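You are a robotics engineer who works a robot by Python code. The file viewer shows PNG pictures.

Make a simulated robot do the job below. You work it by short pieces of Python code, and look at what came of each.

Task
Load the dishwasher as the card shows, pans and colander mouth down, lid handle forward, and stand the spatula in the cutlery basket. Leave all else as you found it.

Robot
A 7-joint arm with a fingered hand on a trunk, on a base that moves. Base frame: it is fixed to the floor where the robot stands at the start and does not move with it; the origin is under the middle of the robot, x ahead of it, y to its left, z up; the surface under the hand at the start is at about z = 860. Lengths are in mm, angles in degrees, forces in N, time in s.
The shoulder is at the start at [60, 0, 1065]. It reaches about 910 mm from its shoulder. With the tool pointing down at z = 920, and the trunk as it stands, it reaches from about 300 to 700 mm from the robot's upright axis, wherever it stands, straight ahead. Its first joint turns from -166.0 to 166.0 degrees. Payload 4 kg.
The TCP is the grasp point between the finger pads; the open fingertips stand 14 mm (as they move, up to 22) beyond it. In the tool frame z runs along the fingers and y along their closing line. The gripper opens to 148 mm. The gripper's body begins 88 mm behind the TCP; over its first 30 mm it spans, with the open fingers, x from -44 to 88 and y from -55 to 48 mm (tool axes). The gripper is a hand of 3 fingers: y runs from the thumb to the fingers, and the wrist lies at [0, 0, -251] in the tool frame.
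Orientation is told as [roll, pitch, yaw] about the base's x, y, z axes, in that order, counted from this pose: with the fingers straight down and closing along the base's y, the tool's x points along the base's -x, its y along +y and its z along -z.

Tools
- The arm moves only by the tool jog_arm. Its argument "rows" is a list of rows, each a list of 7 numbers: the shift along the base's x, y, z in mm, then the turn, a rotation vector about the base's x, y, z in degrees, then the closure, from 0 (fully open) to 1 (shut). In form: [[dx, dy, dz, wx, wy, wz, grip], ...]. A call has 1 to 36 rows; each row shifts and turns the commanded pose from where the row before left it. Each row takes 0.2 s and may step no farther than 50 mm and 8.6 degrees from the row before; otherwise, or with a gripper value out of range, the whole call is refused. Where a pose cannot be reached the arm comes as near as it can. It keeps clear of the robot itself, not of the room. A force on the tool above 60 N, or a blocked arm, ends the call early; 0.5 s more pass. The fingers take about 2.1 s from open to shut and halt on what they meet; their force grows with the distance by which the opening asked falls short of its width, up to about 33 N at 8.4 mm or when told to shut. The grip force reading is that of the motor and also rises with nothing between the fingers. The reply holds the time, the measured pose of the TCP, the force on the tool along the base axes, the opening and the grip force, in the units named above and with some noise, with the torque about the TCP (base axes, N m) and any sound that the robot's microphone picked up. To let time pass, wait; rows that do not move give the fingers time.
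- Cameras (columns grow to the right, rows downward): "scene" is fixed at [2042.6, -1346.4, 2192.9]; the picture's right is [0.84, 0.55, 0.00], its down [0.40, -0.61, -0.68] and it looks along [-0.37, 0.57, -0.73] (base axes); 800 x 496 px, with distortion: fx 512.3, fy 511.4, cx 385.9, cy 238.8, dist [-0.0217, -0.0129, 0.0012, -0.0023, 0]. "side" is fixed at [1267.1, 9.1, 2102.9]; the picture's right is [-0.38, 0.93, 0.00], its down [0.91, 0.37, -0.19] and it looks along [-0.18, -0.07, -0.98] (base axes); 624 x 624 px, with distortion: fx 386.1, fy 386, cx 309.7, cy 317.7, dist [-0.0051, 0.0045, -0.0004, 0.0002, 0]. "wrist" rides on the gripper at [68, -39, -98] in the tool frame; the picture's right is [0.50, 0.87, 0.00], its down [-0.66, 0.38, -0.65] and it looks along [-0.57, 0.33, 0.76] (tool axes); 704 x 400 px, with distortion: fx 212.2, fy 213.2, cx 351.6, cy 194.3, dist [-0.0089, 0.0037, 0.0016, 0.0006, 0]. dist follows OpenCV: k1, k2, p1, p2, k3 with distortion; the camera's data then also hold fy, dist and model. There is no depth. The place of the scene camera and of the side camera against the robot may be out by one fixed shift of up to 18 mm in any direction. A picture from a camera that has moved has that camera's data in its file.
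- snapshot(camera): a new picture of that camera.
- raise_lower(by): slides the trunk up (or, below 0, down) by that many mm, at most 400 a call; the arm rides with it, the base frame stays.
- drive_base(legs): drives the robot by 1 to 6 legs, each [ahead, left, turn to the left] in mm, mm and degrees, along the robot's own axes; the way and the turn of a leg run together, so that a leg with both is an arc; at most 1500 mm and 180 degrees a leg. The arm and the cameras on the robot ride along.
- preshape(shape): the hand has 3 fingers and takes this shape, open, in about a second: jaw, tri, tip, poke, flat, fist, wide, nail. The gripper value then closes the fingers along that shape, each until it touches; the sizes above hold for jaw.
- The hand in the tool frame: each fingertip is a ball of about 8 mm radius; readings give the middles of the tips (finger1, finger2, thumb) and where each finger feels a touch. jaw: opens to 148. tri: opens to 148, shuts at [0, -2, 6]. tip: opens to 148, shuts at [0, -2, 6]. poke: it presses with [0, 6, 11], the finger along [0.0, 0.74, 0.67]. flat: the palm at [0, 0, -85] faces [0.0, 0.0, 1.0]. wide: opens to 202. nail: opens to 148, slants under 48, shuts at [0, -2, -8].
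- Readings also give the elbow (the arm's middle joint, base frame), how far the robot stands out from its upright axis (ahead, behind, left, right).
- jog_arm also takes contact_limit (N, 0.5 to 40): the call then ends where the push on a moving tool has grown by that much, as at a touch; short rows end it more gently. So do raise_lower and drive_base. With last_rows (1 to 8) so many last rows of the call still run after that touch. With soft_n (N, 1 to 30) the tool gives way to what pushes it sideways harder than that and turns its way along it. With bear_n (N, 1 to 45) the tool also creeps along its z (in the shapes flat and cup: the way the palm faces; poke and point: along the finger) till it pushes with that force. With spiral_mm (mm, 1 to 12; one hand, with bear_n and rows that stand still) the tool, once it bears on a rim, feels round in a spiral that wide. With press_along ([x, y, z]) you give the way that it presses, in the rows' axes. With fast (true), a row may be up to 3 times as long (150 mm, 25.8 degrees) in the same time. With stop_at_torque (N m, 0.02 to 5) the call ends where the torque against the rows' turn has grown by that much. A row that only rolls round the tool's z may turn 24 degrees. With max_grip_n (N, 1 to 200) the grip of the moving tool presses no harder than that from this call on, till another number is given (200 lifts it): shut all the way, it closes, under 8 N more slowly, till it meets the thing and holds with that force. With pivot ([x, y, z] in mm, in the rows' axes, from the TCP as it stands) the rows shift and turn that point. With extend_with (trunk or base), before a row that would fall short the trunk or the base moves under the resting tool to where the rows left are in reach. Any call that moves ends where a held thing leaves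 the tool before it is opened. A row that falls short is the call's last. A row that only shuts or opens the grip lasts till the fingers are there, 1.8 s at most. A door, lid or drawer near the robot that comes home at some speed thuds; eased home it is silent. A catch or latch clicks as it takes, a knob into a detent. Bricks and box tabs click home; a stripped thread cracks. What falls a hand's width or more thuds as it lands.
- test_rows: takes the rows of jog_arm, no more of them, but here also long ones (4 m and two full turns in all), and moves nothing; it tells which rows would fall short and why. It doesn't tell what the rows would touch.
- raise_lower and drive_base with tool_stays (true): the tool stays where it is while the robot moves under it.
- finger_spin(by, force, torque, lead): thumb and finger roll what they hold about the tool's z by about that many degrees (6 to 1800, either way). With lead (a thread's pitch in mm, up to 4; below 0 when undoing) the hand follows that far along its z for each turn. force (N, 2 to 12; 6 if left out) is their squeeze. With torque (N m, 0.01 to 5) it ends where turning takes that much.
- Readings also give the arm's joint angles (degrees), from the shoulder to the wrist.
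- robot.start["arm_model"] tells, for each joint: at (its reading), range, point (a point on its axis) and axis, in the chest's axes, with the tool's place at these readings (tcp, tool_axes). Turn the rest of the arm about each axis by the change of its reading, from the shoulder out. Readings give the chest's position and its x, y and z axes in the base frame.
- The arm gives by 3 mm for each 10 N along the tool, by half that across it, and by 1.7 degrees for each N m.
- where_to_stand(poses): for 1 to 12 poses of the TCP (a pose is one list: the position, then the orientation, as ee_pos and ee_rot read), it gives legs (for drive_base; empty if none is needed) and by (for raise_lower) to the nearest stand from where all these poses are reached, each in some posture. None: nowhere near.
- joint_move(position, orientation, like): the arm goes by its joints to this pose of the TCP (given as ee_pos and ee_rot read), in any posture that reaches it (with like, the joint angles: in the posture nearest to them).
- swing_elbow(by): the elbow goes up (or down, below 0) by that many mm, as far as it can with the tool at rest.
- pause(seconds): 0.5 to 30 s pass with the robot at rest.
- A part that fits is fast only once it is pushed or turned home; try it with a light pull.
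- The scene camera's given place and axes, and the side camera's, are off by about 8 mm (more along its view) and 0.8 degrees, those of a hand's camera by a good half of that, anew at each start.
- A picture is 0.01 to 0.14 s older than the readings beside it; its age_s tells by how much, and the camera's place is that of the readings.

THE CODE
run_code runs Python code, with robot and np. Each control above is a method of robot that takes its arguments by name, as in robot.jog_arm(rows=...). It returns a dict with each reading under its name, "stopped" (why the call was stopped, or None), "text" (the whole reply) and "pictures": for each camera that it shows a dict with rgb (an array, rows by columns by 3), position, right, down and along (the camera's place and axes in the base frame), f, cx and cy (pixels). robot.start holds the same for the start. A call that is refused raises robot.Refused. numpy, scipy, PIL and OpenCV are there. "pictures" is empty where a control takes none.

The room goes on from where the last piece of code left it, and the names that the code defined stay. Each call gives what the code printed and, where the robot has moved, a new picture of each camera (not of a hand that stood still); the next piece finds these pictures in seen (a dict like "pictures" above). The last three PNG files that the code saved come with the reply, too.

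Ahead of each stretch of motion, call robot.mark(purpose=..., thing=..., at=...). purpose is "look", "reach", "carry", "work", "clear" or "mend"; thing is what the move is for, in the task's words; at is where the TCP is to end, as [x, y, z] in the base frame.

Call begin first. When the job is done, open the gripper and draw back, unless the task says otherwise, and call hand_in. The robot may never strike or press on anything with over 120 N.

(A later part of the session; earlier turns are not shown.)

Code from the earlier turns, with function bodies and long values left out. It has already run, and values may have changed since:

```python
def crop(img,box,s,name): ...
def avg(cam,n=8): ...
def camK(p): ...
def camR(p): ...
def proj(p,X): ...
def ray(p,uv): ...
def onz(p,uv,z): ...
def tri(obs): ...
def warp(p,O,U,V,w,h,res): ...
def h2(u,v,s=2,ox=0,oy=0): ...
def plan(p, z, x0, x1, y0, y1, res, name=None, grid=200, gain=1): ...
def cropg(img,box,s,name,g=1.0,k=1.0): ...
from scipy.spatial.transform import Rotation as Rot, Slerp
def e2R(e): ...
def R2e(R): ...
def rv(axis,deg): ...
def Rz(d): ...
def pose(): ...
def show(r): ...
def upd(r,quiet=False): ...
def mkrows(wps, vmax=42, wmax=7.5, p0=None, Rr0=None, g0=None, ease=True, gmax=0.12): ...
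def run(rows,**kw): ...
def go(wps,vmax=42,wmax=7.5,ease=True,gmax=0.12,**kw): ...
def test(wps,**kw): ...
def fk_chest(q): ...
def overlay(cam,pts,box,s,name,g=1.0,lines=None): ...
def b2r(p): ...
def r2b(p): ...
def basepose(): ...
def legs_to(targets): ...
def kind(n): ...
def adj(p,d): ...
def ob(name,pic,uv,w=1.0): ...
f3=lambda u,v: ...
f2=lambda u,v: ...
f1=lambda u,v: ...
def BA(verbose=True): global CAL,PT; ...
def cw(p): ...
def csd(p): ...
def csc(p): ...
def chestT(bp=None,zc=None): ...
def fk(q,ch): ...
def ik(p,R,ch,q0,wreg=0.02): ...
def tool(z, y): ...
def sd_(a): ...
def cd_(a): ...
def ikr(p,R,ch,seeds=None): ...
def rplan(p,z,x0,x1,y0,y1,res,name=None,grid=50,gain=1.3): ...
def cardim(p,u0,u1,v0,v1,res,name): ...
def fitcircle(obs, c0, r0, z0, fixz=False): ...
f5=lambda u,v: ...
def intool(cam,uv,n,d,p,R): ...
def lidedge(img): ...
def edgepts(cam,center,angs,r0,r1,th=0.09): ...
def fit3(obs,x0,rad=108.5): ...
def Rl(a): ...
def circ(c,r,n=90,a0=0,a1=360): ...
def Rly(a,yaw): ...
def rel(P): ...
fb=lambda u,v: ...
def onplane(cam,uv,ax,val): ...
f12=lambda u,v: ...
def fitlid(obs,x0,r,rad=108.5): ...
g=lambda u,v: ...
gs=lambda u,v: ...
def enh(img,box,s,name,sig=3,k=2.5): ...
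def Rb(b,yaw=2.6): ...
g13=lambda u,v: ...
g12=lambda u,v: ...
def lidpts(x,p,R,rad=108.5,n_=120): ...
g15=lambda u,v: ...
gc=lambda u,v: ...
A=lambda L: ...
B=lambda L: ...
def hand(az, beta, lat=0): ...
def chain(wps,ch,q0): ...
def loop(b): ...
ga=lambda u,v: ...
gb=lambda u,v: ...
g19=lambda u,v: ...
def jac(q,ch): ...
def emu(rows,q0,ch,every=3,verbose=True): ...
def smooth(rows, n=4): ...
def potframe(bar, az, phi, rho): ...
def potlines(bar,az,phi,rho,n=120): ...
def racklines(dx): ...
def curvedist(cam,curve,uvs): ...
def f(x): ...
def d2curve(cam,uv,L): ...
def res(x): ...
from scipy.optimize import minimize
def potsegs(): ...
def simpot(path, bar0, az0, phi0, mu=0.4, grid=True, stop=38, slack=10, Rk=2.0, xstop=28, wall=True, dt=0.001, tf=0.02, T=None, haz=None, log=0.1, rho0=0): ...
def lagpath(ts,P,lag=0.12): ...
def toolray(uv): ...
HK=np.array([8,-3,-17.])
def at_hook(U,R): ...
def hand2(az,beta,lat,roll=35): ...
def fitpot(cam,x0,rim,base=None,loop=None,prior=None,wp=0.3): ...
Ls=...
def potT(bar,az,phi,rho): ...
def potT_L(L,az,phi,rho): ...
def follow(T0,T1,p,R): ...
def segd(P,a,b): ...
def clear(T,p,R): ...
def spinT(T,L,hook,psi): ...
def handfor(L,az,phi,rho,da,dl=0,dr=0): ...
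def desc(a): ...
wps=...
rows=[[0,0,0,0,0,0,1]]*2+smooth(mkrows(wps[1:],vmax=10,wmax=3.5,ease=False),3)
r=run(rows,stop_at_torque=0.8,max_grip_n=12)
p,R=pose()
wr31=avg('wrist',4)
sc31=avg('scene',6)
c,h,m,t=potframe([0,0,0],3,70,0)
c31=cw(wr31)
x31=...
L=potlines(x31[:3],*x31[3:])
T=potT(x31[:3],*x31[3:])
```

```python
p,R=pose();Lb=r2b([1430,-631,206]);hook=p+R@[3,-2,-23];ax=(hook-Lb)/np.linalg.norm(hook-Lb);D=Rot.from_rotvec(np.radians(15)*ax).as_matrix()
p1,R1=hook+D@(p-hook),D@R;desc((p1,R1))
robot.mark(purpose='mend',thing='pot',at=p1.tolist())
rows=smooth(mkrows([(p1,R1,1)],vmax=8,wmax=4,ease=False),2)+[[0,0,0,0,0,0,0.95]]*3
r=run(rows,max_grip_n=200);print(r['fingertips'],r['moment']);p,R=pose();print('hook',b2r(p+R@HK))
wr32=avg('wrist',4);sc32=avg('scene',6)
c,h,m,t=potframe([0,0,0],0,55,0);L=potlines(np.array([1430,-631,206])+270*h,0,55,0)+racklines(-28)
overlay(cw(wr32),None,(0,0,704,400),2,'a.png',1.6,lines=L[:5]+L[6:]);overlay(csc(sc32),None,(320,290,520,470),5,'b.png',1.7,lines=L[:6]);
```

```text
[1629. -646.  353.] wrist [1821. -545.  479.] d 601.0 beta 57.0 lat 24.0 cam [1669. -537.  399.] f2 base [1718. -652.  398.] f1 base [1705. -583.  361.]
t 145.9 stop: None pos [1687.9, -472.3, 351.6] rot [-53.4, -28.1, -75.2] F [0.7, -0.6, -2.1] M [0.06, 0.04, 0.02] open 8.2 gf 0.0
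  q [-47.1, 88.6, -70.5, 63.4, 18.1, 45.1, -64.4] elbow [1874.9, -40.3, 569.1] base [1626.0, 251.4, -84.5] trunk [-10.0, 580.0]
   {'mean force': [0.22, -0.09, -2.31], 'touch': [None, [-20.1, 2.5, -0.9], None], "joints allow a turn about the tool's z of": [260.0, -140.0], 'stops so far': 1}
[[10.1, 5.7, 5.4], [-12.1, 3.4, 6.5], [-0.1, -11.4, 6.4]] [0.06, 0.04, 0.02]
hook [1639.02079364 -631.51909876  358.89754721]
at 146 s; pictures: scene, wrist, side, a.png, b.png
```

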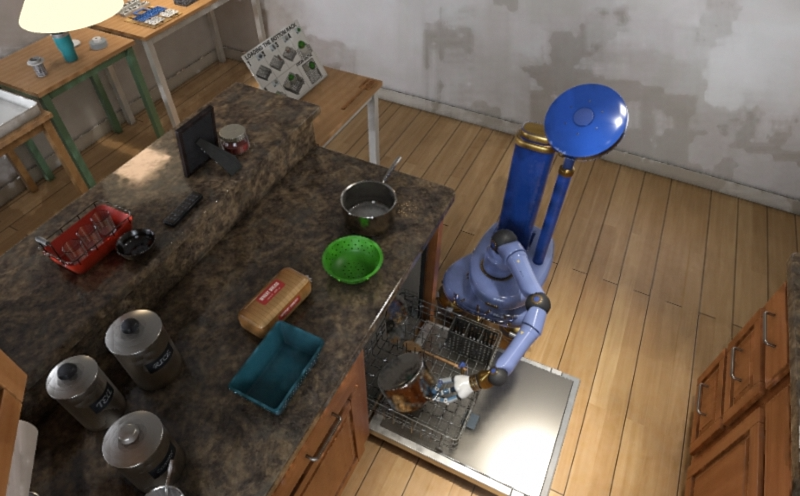

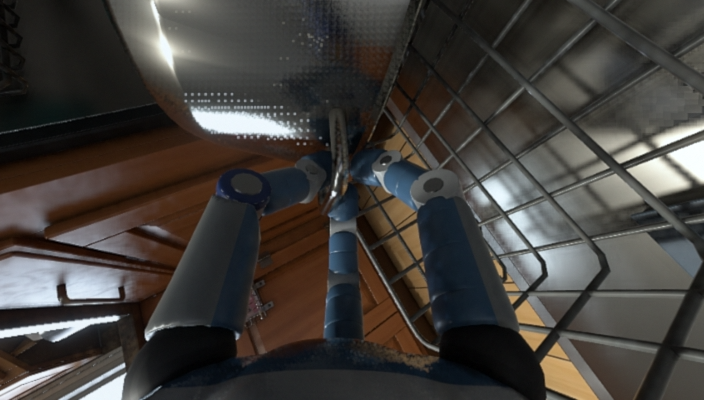

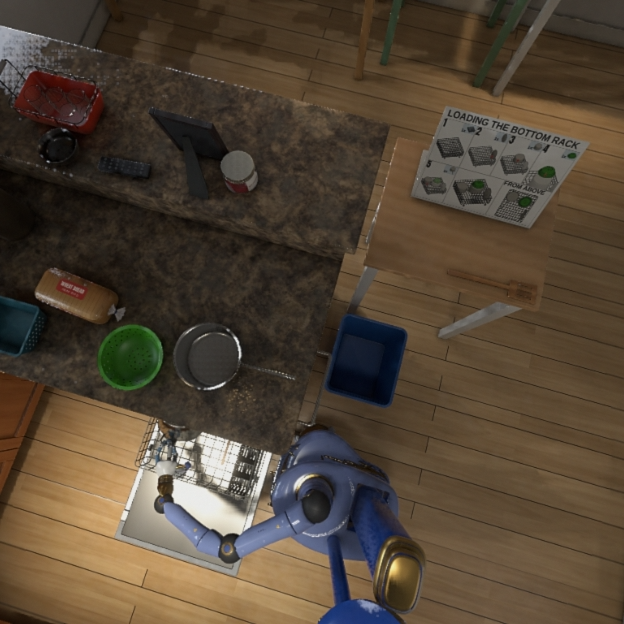

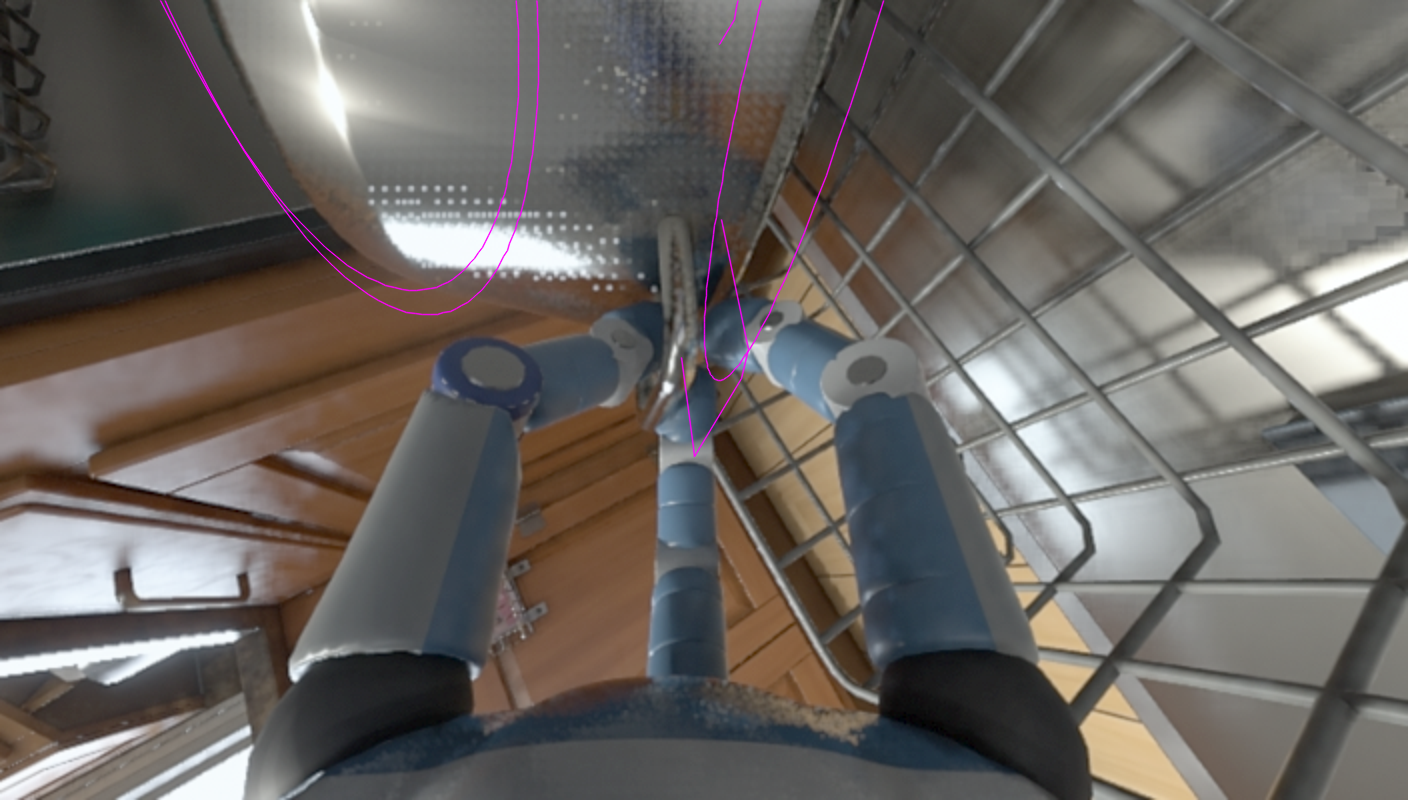

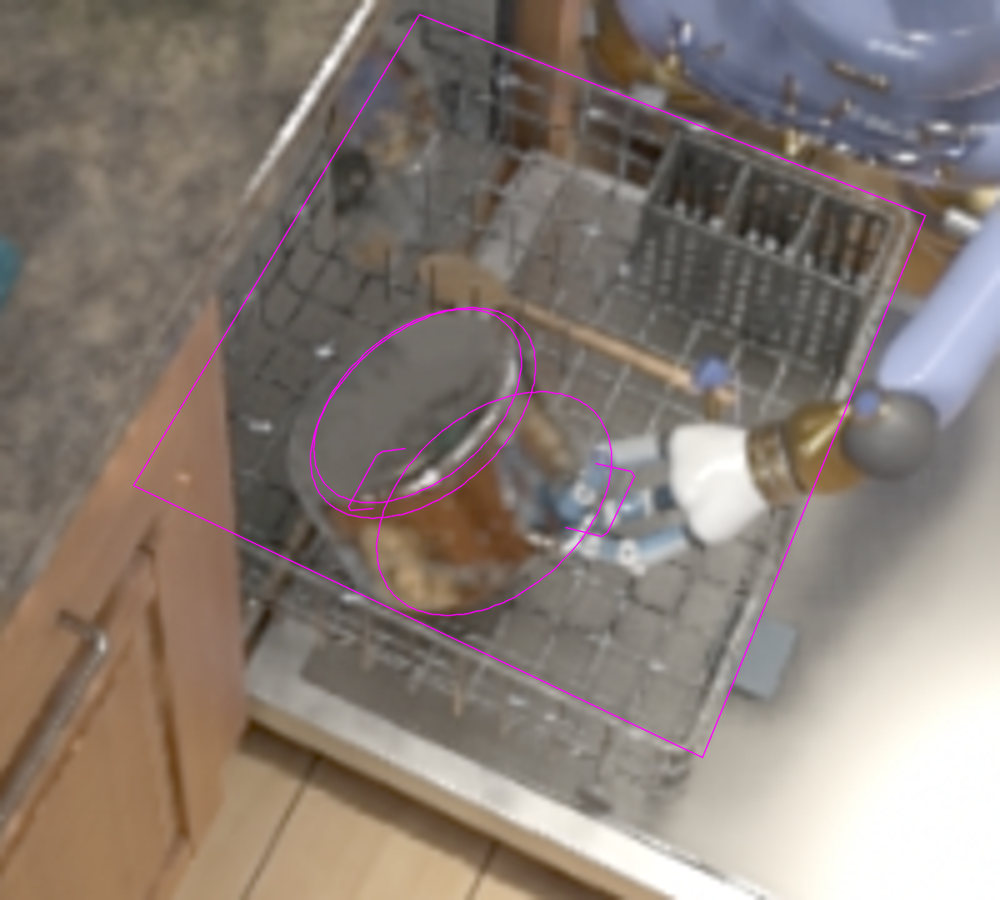

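```python
c32=cw(wr32)
x32=fitpot(c32,np.r_[b2r(p+R@[0,-3,-10]),0,56,0],[(852,5),(822,90),(785,180),(745,255)],[(215,15),(255,110),(295,185),(340,245),(410,290),(520,315)],[(673,230),(680,300),(676,370),(648,420)],wp=0.5)
L=potlines(x32[:3],*x32[3:])
def gridlines(dx): return [r2b([[X,Y,200.5] for X in np.arange(1330+dx,1800+dx,10.)]) for Y in -397-43.5*np.arange(-2,9)]+[r2b([[X+dx,Y,197.5] for Y in np.arange(-760,-260,10.)]) for X in 1384+40*np.arange(-1,11)]+[r2b([[X,-768,318] for X in np.arange(1323+dx,1805+dx,10.)]),r2b([[1805+dx,Y,318] for Y in np.arange(-768,-246,10.)])]
overlay(c32,None,(0,0,704,400),2,'a.png',1.6,lines=L+gridlines(-42));overlay(csc(sc32),None,(320,290,520,470),5,'b.png',1.7,lines=L+racklines(-42)[:1]);
T=potT(x32[:3],*x32[3:]);print((R.T@(r2b(x32[:3])-p)).round(1),(R.T@T[1]).round(2));desc((p,R))
sd32=avg('side',6);rplan(csd(sd32),318,1500,1900,-860,-160,0.7,'c.png',50,0.9);
```

```text
fit [1643.  -639.2  370.7   -4.7   48.7    7.2] 186.7 centre [1541. -648.  282.] L [1439. -656.  194.] low 191.9
[ -4.8  -6.7 -23.1] [[-0.35  0.22  0.91]
 [ 0.01  0.97 -0.23]
 [-0.94 -0.08 -0.35]]
[1629. -646.  352.] wrist [1818. -546.  484.] d 600.0 beta 55.0 lat 24.0 cam [1668. -537.  399.] f2 base [1716. -653.  400.] f1 base [1705. -583.  362.]
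at 146 s; pictures: a.png, b.png, c.png
```

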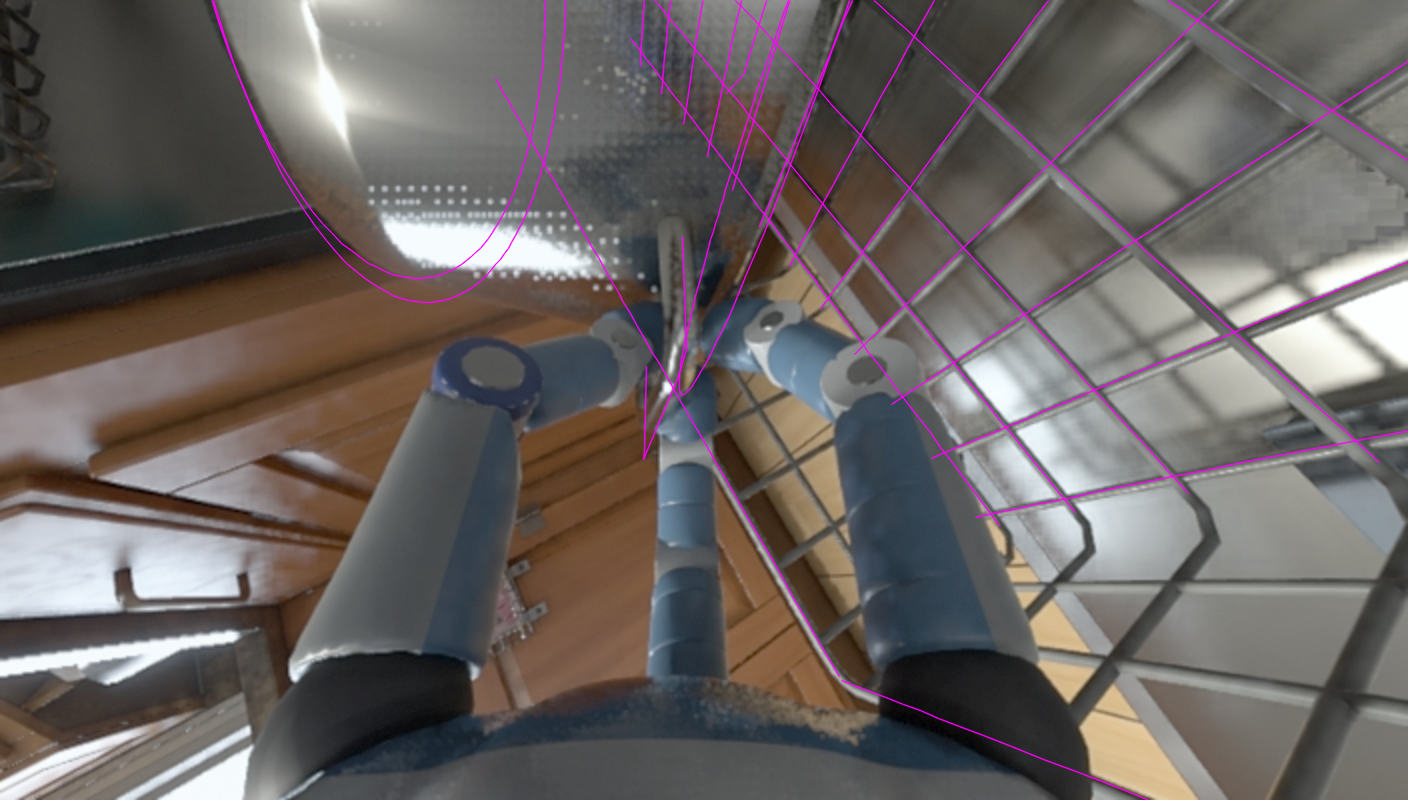

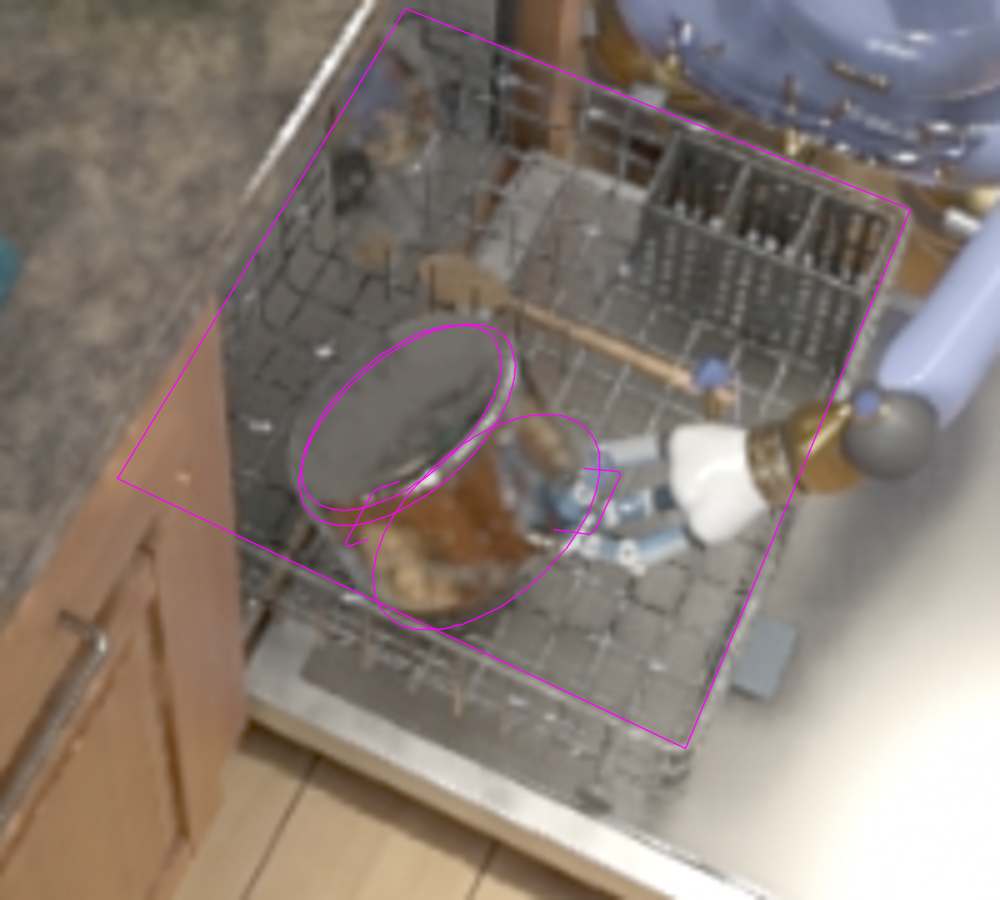

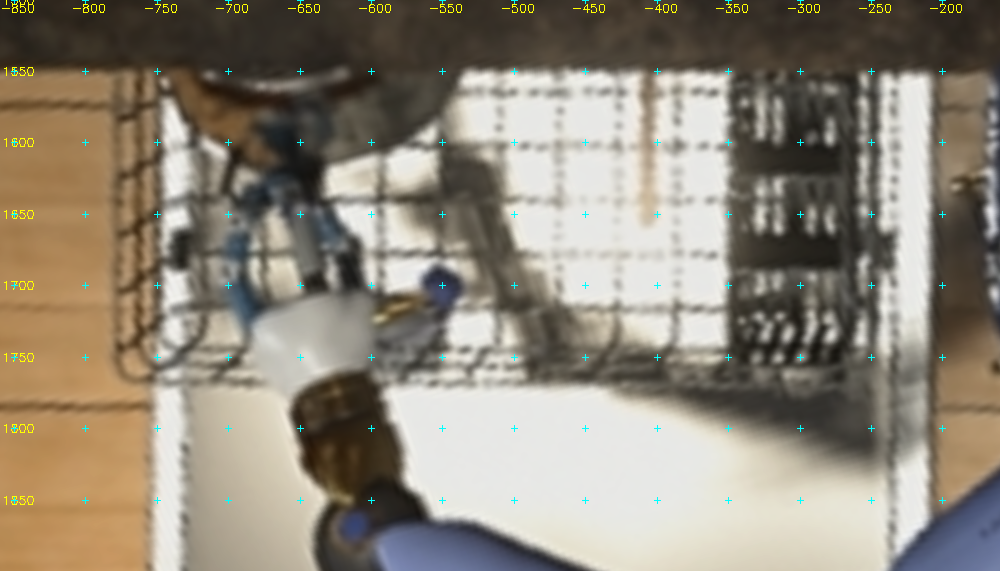

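```python
p,R=pose();print('roll',np.degrees(Rot.from_matrix(hand(0,55,24).T@R).as_rotvec()).round(1))
HK=np.array([-2,-3,-13.]);U0=b2r(p+R@HK);print(U0)
Lx=U0[0]-np.sqrt(270**2-(U0[2]-206)**2);print(Lx)
def hp(L,phi,Y,beta,lat,roll,g=0.95):
    Rh=hand2(0,beta,lat,roll);return at_hook([L+270*sd_(phi),Y,206+270*cd_(phi)],Rh),Rh,g
wps=[hp(Lx,62,-637,43,22,14),hp(Lx-2,70,-636,31,20,12)]
for a in wps: desc(a)
rows=smooth(mkrows(wps,vmax=12,wmax=4,ease=False),3);print(len(rows))
robot.mark(purpose='carry',thing='pot',at=wps[-1][0].tolist())
r=run(rows+[[0,0,0,0,0,0,0.95]]*2,stop_at_torque=0.6);print(r['fingertips'],r['moment']);p,R=pose();print('hook',b2r(p+R@HK))
wr33=avg('wrist',4);sc33=avg('scene',6)
c,h,m,t=potframe([0,0,0],0,70,0);L=potlines(np.array([Lx,-636,206])+270*h,0,70,0)
overlay(cw(wr33),None,(0,0,704,400),2,'a.png',1.6,lines=L+gridlines(-40));overlay(csc(sc33),None,(320,290,520,470),5,'b.png',1.7,lines=L+racklines(-40)[:1]);
```

```text
roll [ 0.   0.4 18. ]
[1637.36870619 -641.83789837  361.5038821 ]
1416.6459328886187
[1649. -641.  321.] wrist [1808. -547.  491.] d 597.0 beta 43.0 lat 22.0 cam [1676. -534.  382.] f2 base [1726. -649.  384.] f1 base [1720. -577.  349.]
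[1665. -639.  286.] wrist [1786. -553.  488.] d 598.0 beta 31.0 lat 20.0 cam [1678. -536.  355.] f2 base [1728. -651.  362.] f1 base [1729. -577.  330.]
9
t 148.3 stop: None pos [1722.2, -462.3, 287.8] rot [-29.2, -23.1, -84.2] F [0.8, 0.0, -4.7] M [0.06, 0.03, 0.03] open 8.3 gf 0.1
  q [-40.2, 80.8, -56.0, 63.5, 29.0, 41.2, -76.7] elbow [1850.6, -62.5, 609.1] base [1626.0, 251.5, -84.5] trunk [-10.0, 580.0]
   {'mean force': [1.54, -0.2, -3.4], 'touch': [None, [-17.3, 3.8, -3.6], None], "joints allow a turn about the tool's z of": [260.0, -130.0], 'stops so far': 1}
[[10.1, 5.7, 5.4], [-10.3, 6.3, 5.7], [-0.1, -11.4, 6.4]] [0.06, 0.03, 0.03]
hook [1668.17661033 -636.61259835  300.36902804]
at 148 s; pictures: scene, wrist, side, a.png, b.png
```

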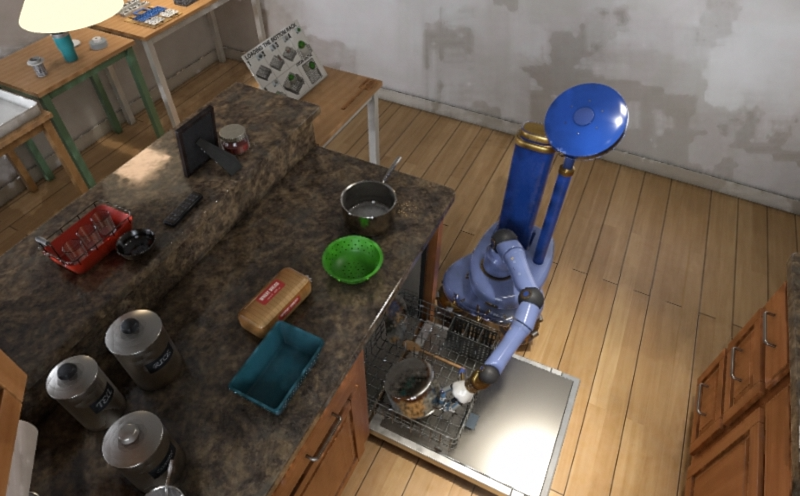

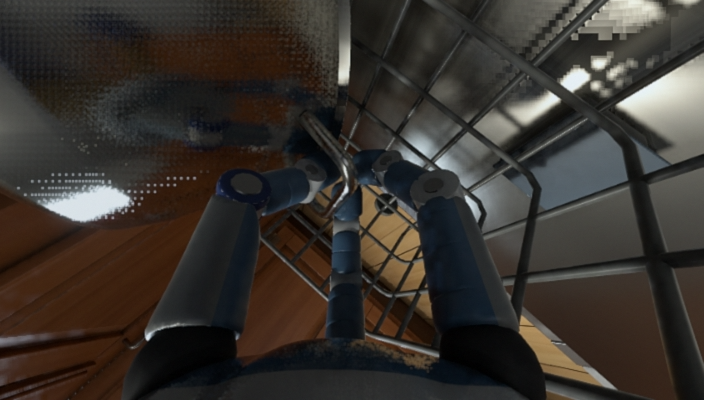

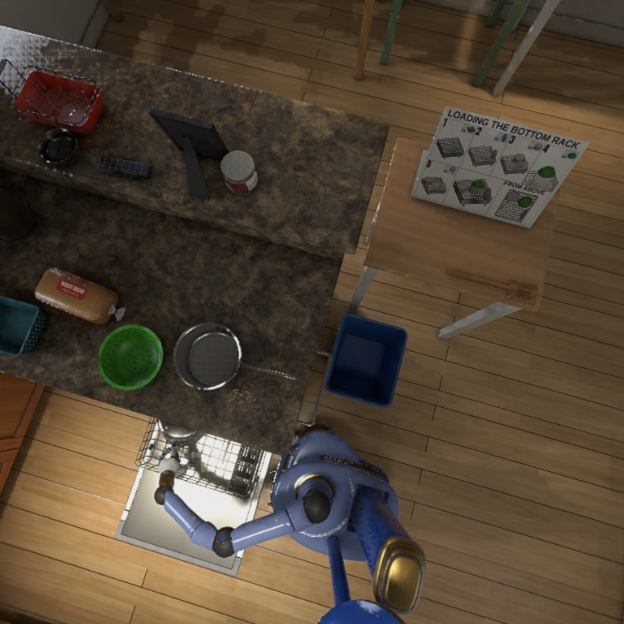

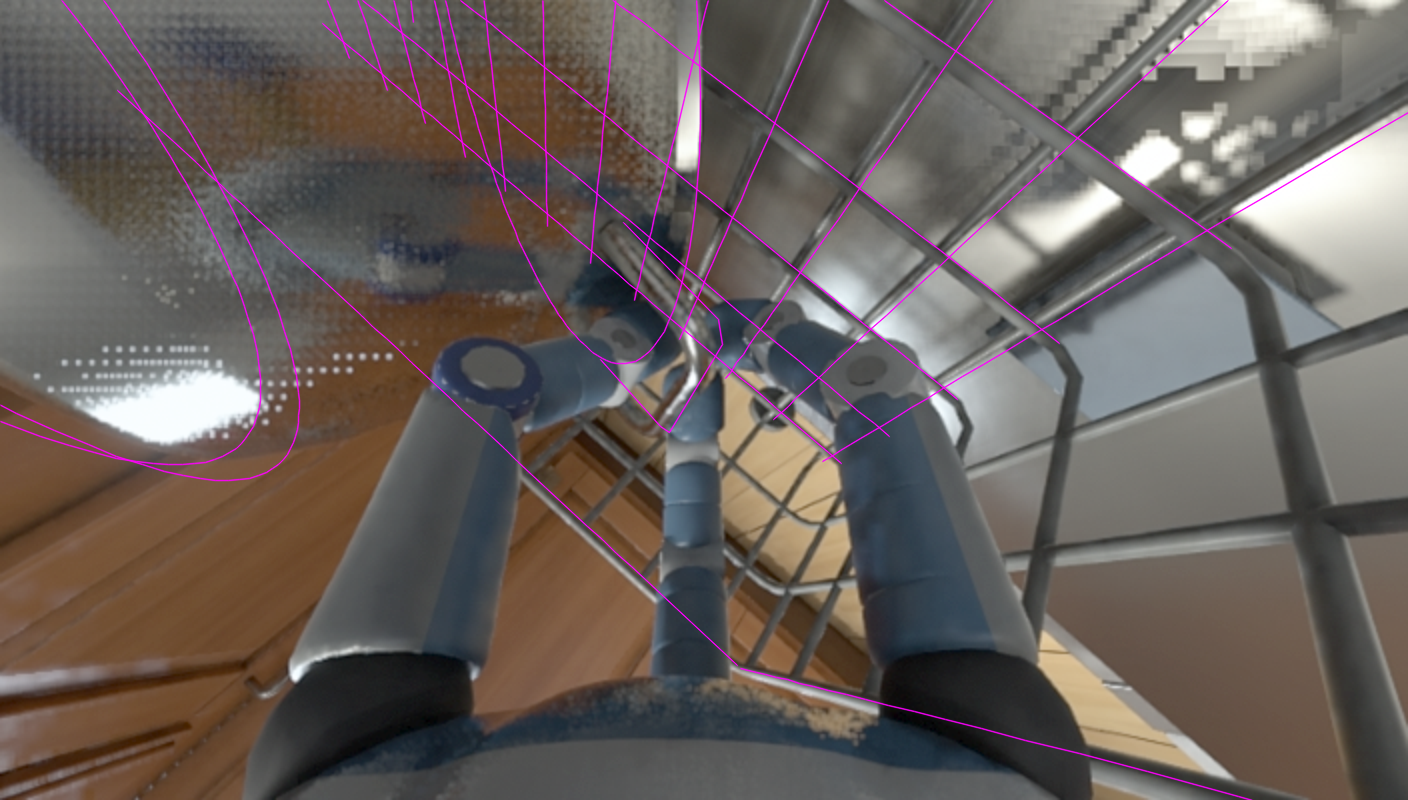

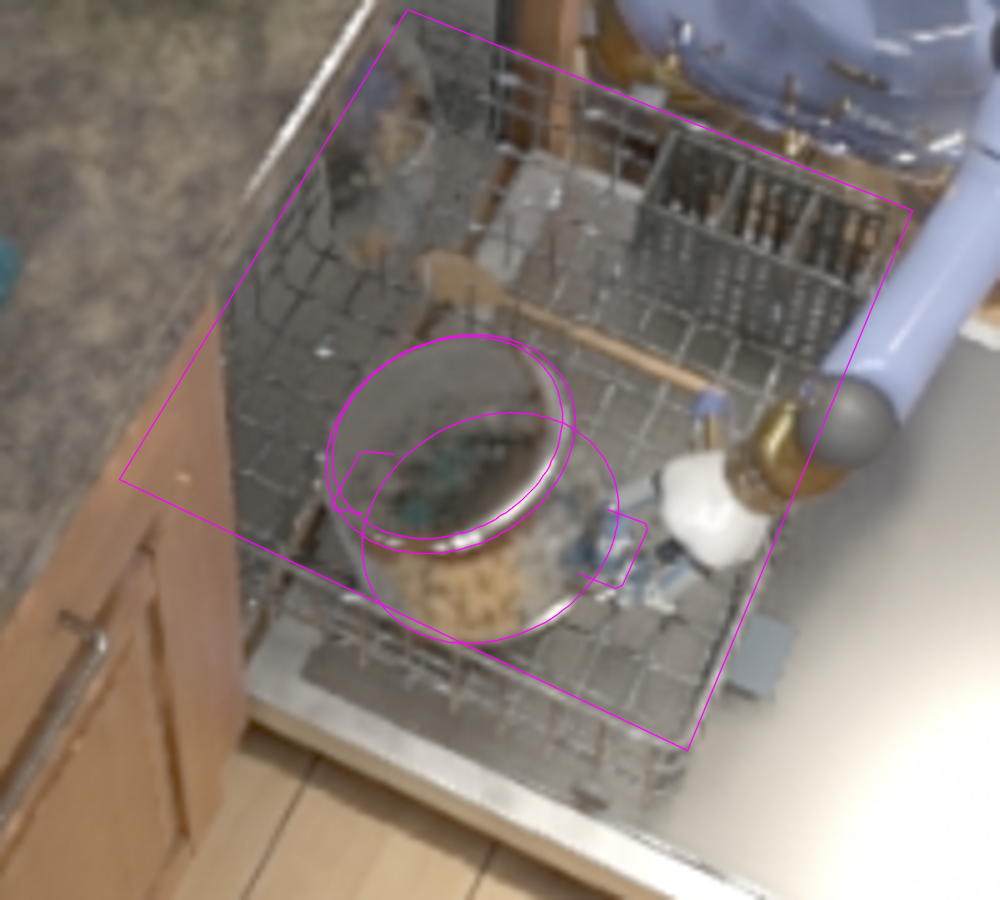

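```python
Rh=hand2(-3,30,20,12);Rh2=hand2(-3,34,20,12)
a=(at_hook([1670,-660,287],Rh),Rh,0.95);b=(at_hook([1553,-649,274],Rh2),Rh2,0.95)
robot.mark(purpose='carry',thing='pot',at=b[0].tolist())
rows=mkrows([a],vmax=10,wmax=4,ease=False)+mkrows([b],vmax=140,wmax=20,ease=False,p0=a[0],Rr0=a[1])+[[0,0,0,0,0,0,0.95]]*3;print(rows)
r=run(rows,fast=True);print(r['fingertips'],r['moment']);p,R=pose();print('hook',b2r(p+R@HK))
wr34=avg('wrist',4);sc34=avg('scene',6);sd34=avg('side',6)
c,h,m,t=potframe([0,0,0],-5,76,0);L=potlines(b2r(p+R@HK),-5,76,0)
overlay(cw(wr34),None,(0,0,704,400),2,'a.png',1.6,lines=L);overlay(csc(sc34),None,(320,290,520,470),5,'b.png',1.7,lines=L+racklines(-43)[:1]);rplan(csd(sd34),318,1500,1900,-860,-160,0.7,'c.png',50,0.9);
```

```text
[[1.459, -7.63, -4.483, 0.004, -0.457, -1.004, 0.95], [1.459, -7.63, -4.483, 0.004, -0.457, -1.004, 0.95], [1.459, -7.63, -4.483, 0.004, -0.457, -1.004, 0.95], [-118.382, -1.336, -12.73, -0.209, 3.995, 0.0, 0.95], [0, 0, 0, 0, 0, 0, 0.95], [0, 0, 0, 0, 0, 0, 0.95], [0, 0, 0, 0, 0, 0, 0.95]]
t 150.9 stop: None pos [1609.9, -485.7, 260.9] rot [-31.8, -23.4, -86.0] F [-0.3, 0.1, 0.0] M [0.03, 0.01, 0.03] open 6.3 gf 0.1
  q [-28.5, 84.1, -53.9, 60.3, 26.5, 36.0, -79.1] elbow [1796.9, -101.0, 590.8] base [1626.0, 251.4, -84.5] trunk [-10.0, 580.0]
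   {'mean force': [-0.46, -0.08, -1.37], "joints allow a turn about the tool's z of": [270.0, -130.0], 'stops so far': 1}
[[10.1, 5.7, 5.4], [-10.0, 5.1, 6.2], [-0.1, -11.4, 6.4]] [0.03, 0.01, 0.03]
hook [1554.72044155 -648.29142977  273.28505249]
at 151 s; pictures: scene, wrist, side, a.png, b.png, c.png
```

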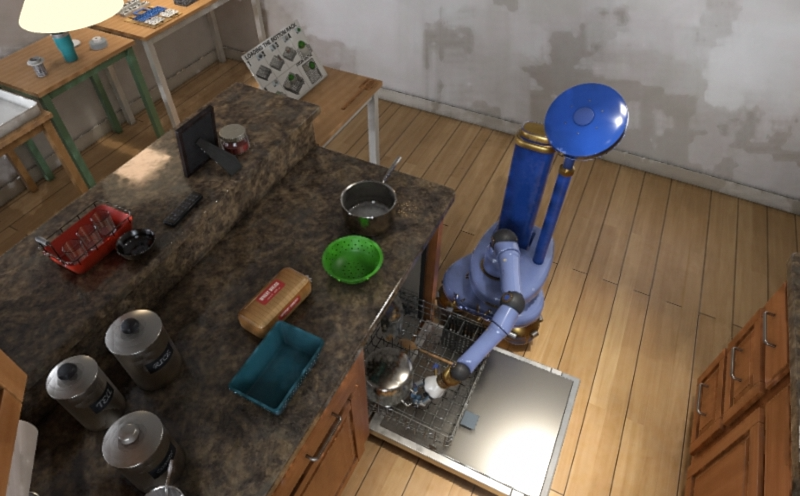

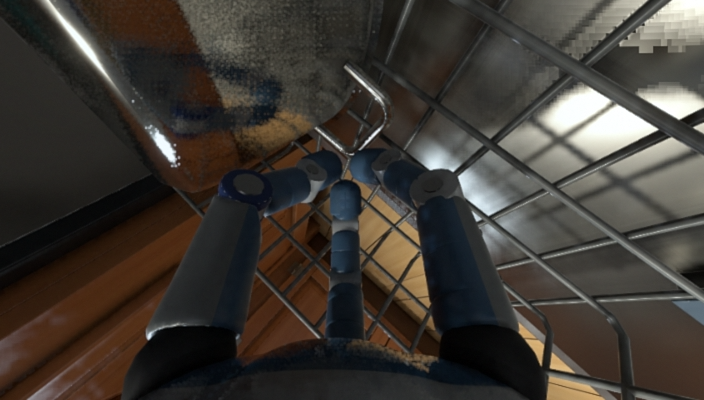

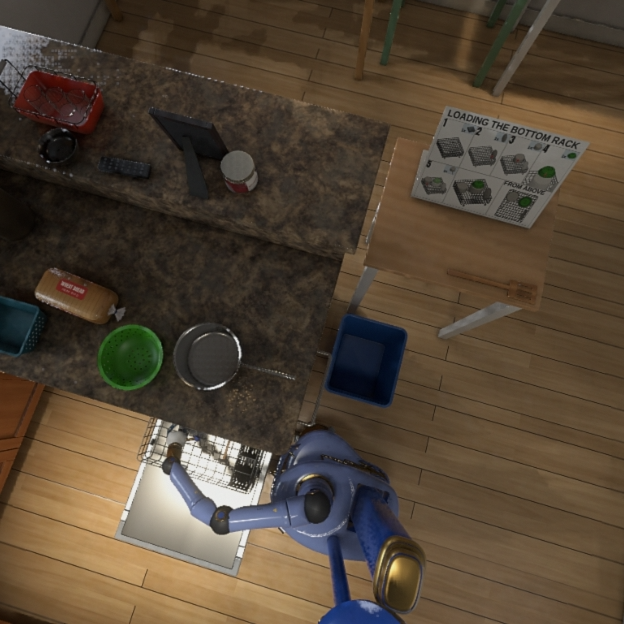

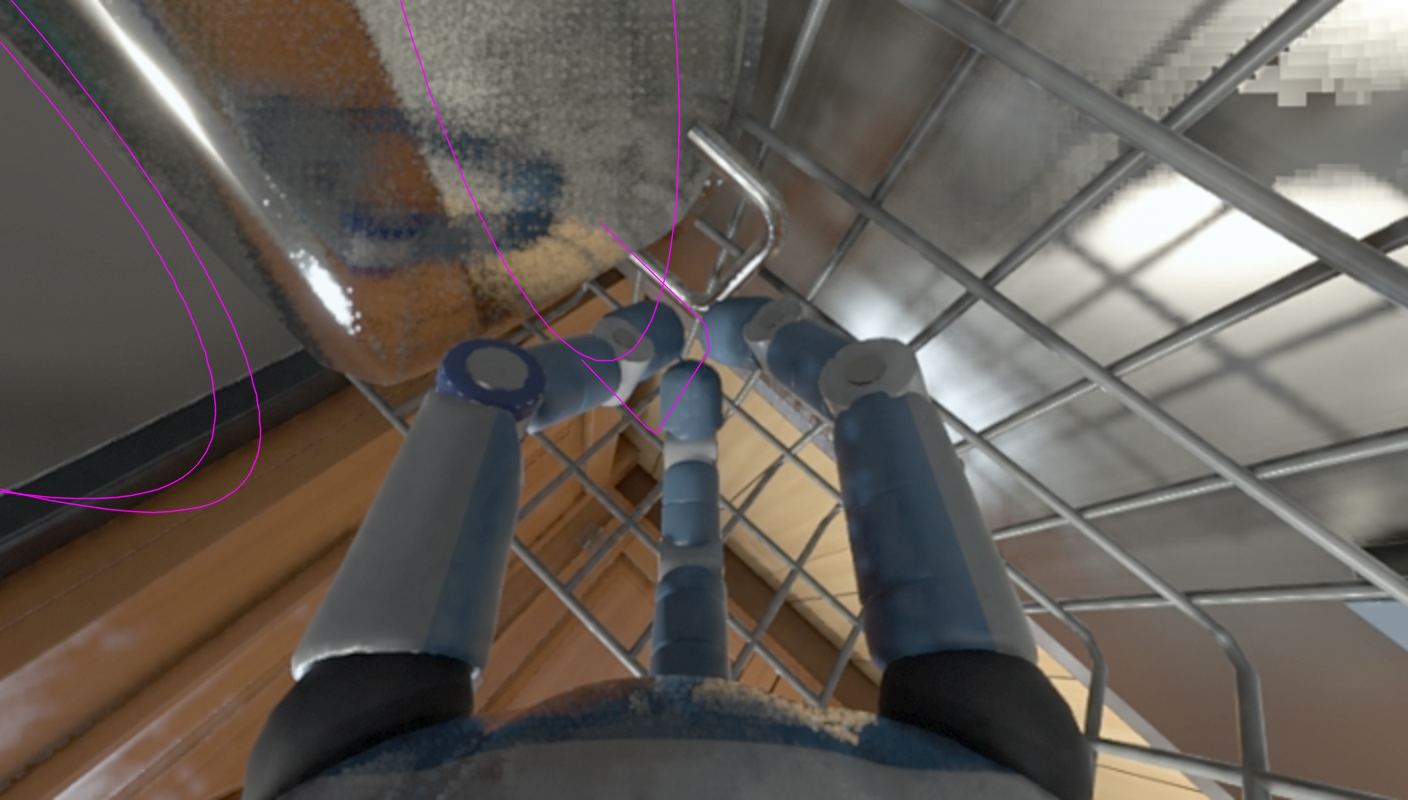

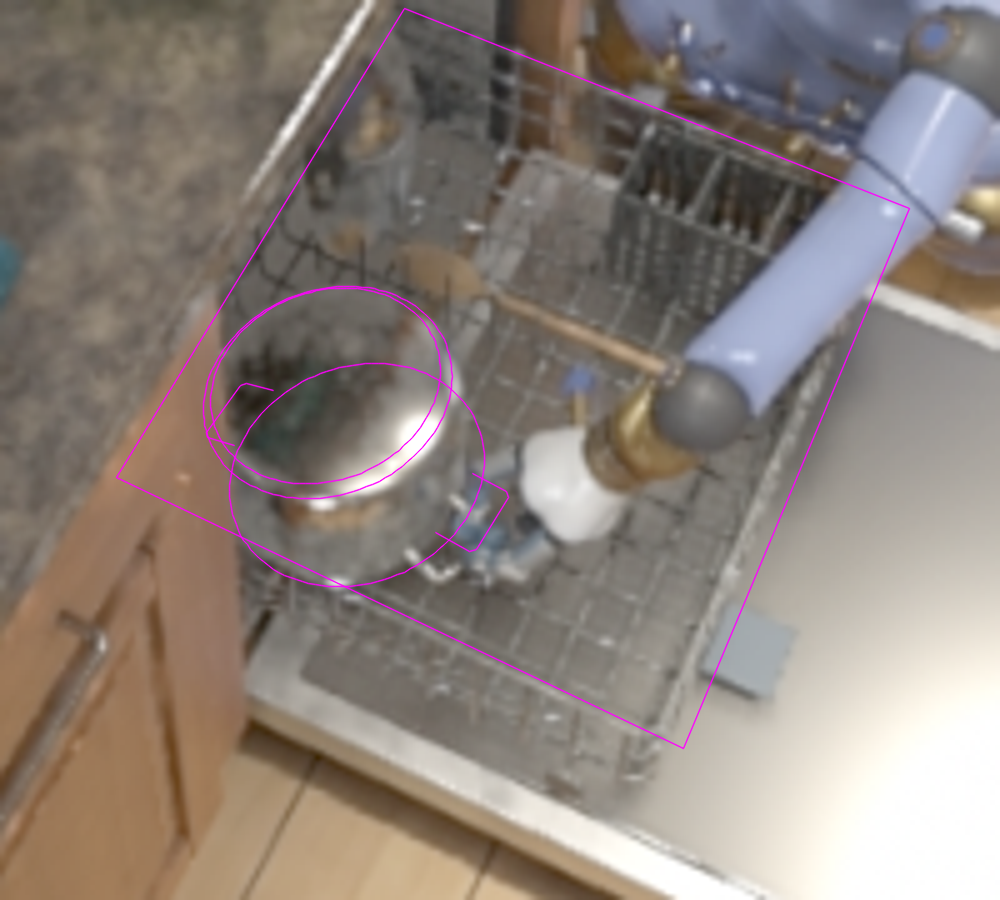

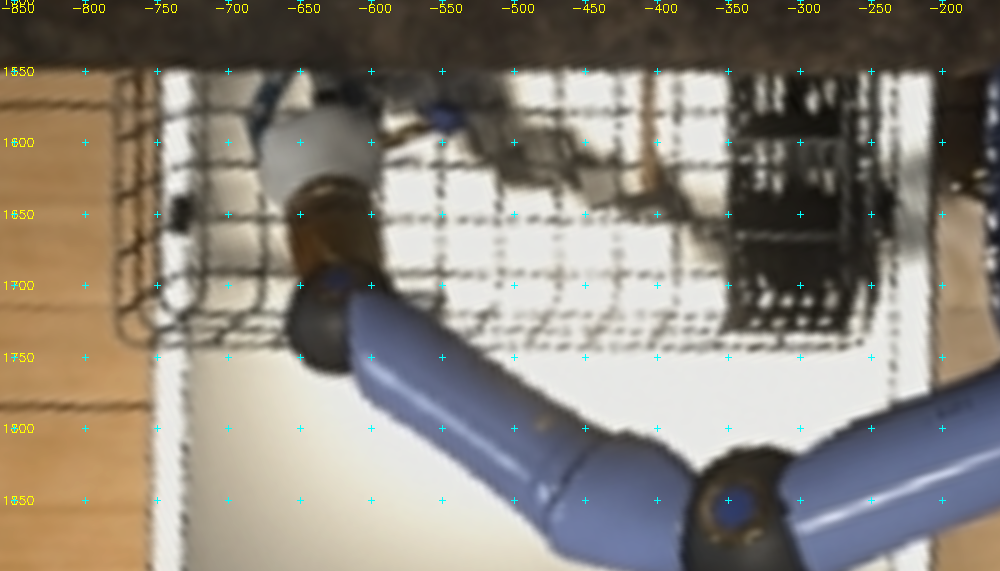

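```python
print(r['text'])
c34=cw(wr34)
def fitflat(cam,x0,rim,loop,base,z=212):
    rim=np.array([h2(*q) for q in rim]);loop=np.array([h2(*q) for q in loop]);base=np.array([h2(*q) for q in base])
    def LL(x):
        e=np.array([cd_(x[2]),sd_(x[2]),0]);return potlines(np.r_[x[:2],z]+135*e,x[2],90,0,160)
    def rs(x):
        L=LL(x);return np.r_[d2curve(cam,rim,L[0]),d2curve(cam,loop,L[3])]
    x=np.array(x0,float)
    for it in range(3):
        o=minimize(lambda d:np.sum(rs(x+d)**2),np.zeros(3),method='Nelder-Mead',options=dict(initial_simplex=np.r_[np.zeros((1,3)),4*np.eye(3)]));x=x+o.x
    print(x.round(1),rs(x).round(1));return x,LL(x)
rimp=[(768,10),(755,90),(728,165),(690,222),(630,265),(560,305)]
print([onz(c34,h2(*q),203).round() if False else b2r(onz(c34,h2(*q),203)).round().tolist() for q in rimp])
lpp=[(695,135),(740,175),(775,215),(745,268),(705,303),(660,278),(630,255)]
for z in (212,220,228): print(z,[b2r(onz(c34,h2(*q),z)).round()[:2].tolist() for q in lpp])
xf,L=fitflat(c34,[1400,-635,-3],rimp,lpp,[(0,0)])
overlay(c34,None,(0,0,704,400),2,'a.png',1.6,lines=L+gridlines(-66));overlay(csc(sc34),None,(320,290,520,470),5,'b.png',1.7,lines=L+racklines(-66)[:1]);
```

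```text
time_s: 150.9
ee_pos: [1609.9, -485.7, 260.9]
ee_rot: [-31.8, -23.4, -86.0]
wrist_force: [-0.3, 0.1, 0.0]
mean force: [-0.46, -0.08, -1.37]
moment: [0.03, 0.01, 0.03]
opening: 6.3
grip_force: 0.1
shape: jaw
fingertips: [[10.1, 5.7, 5.4], [-10.0, 5.1, 6.2], [-0.1, -11.4, 6.4]]
joint angles: [-28.5, 84.1, -53.9, 60.3, 26.5, 36.0, -79.1]
elbow: [1796.9, -101.0, 590.8]
joints allow a turn about the tool's z of: [270.0, -130.0]
trunk travel left (down, up): [-10.0, 580.0]
robot x, y, heading: [1626.0, 251.4, -84.5]
stands out: [776.0, 328.0, 312.0, 306.0]
chest position: [1626.4, 252.0, 577.1]
chest axes: [[0.0974, -0.9952, -0.0002], [0.9952, 0.0974, -0.0001], [0.0001, -0.0002, 1.0]]
stops so far: 1
[[1508.0, -590.0, 203.0], [1512.0, -607.0, 203.0], [1511.0, -631.0, 203.0], [1503.0, -660.0, 203.0], [1476.0, -705.0, 203.0], [1423.0, -786.0, 203.0]]
212 [[1501.0, -624.0], [1521.0, -625.0], [1537.0, -629.0], [1535.0, -653.0], [1525.0, -681.0], [1501.0, -688.0], [1483.0, -689.0]]
220 [[1507.0, -619.0], [1525.0, -620.0], [1539.0, -624.0], [1538.0, -646.0], [1529.0, -672.0], [1506.0, -678.0], [1489.0, -679.0]]
228 [[1512.0, -614.0], [1528.0, -615.0], [1542.0, -618.0], [1541.0, -639.0], [1532.0, -663.0], [1511.0, -669.0], [1496.0, -669.0]]
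[1402.6 -631.4  -10.5] [ 7.9  4.8  0.1  5.   3.2 24.1  1.9  0.3  2.9  1.1  2.7  0.8  7.4]
at 151 s; pictures: a.png, b.png
```

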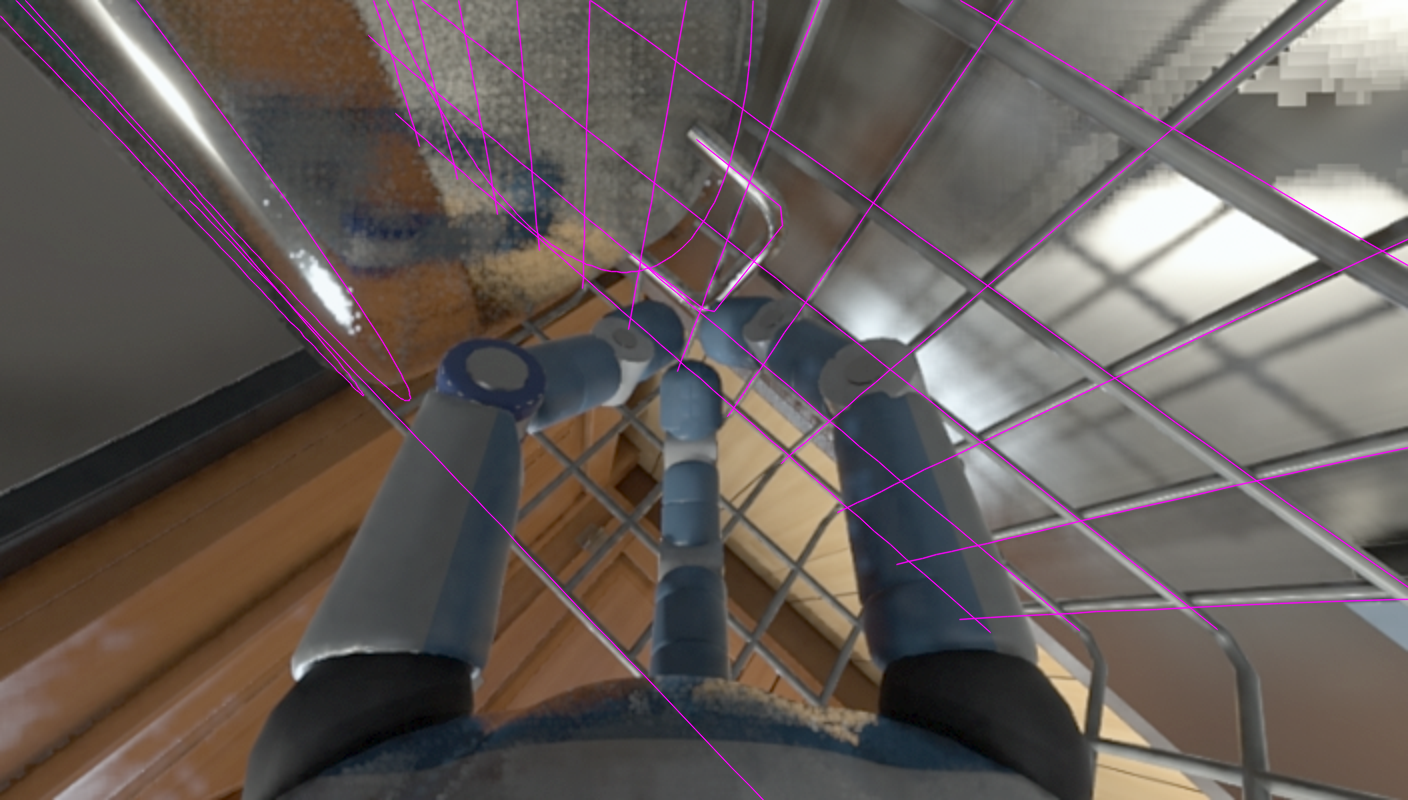

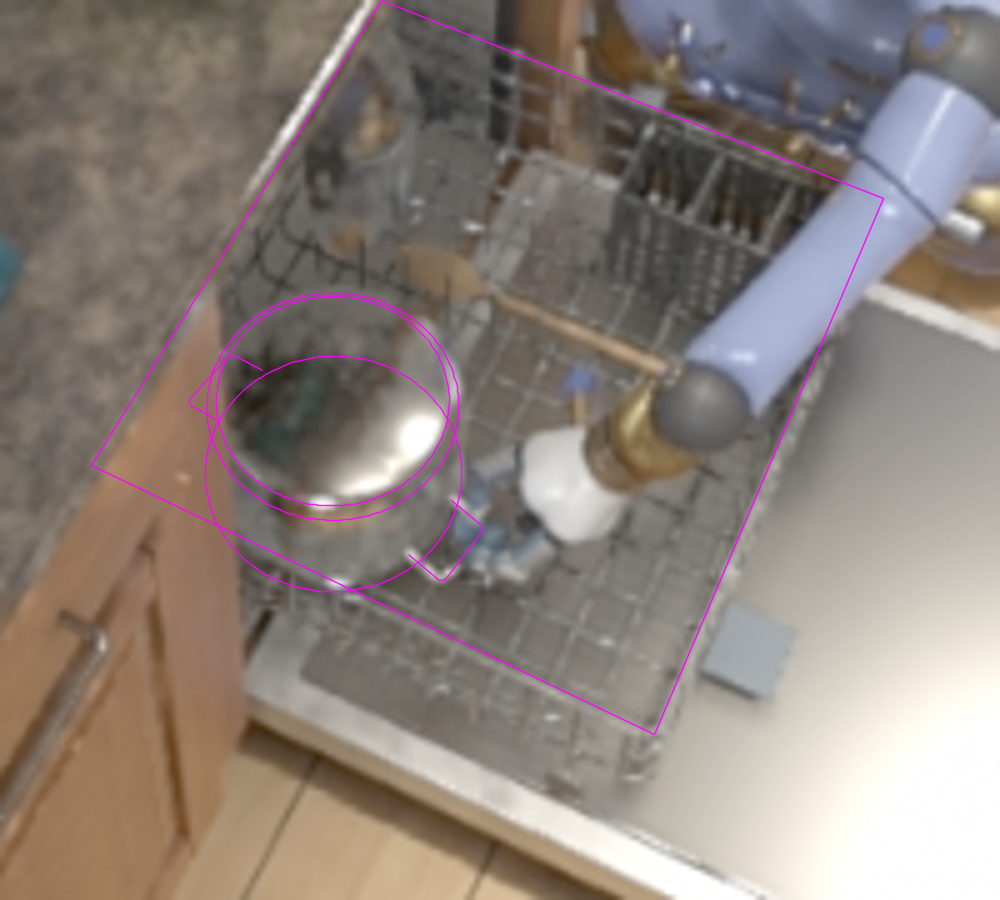

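```python
for k in range(16,25):
    pic=globals()['wr%d'%k];c=cw(pic);u=proj(c,r2b([[1297,-652,960],[1234,-423,980]]));print(k,b2r(c['position']).round(),u.round().tolist())
sdN=avg('side',12);scN=avg('scene',12)
cropg(scN['rgb'],(310,165,420,295),8,'a.png',1.2)
cropg(sdN['rgb'],(90,310,310,405),6,'b.png',1.2)
```

```text
16 [1326. -320.  491.] [[nan, nan], [nan, nan]]
17 [1709. -295.  729.] [[476.0, 667.0], [nan, nan]]
18 [1597. -282. 1217.] [[399.0, 236.0], [299.0, 244.0]]
19 [1081. -151. 1052.] [[522.0, -201.0], [nan, nan]]
20 [1076. -165. 1024.] [[555.0, -211.0], [nan, nan]]
21 [1076. -162. 1027.] [[548.0, -205.0], [nan, nan]]
22 [1081. -179. 1088.] [[620.0, -206.0], [nan, nan]]
23 [1107. -267. 1250.] [[nan, nan], [nan, nan]]
24 [1625. -343. 1333.] [[197.0, 78.0], [136.0, -131.0]]
at 151 s; pictures: a.png, b.png
```

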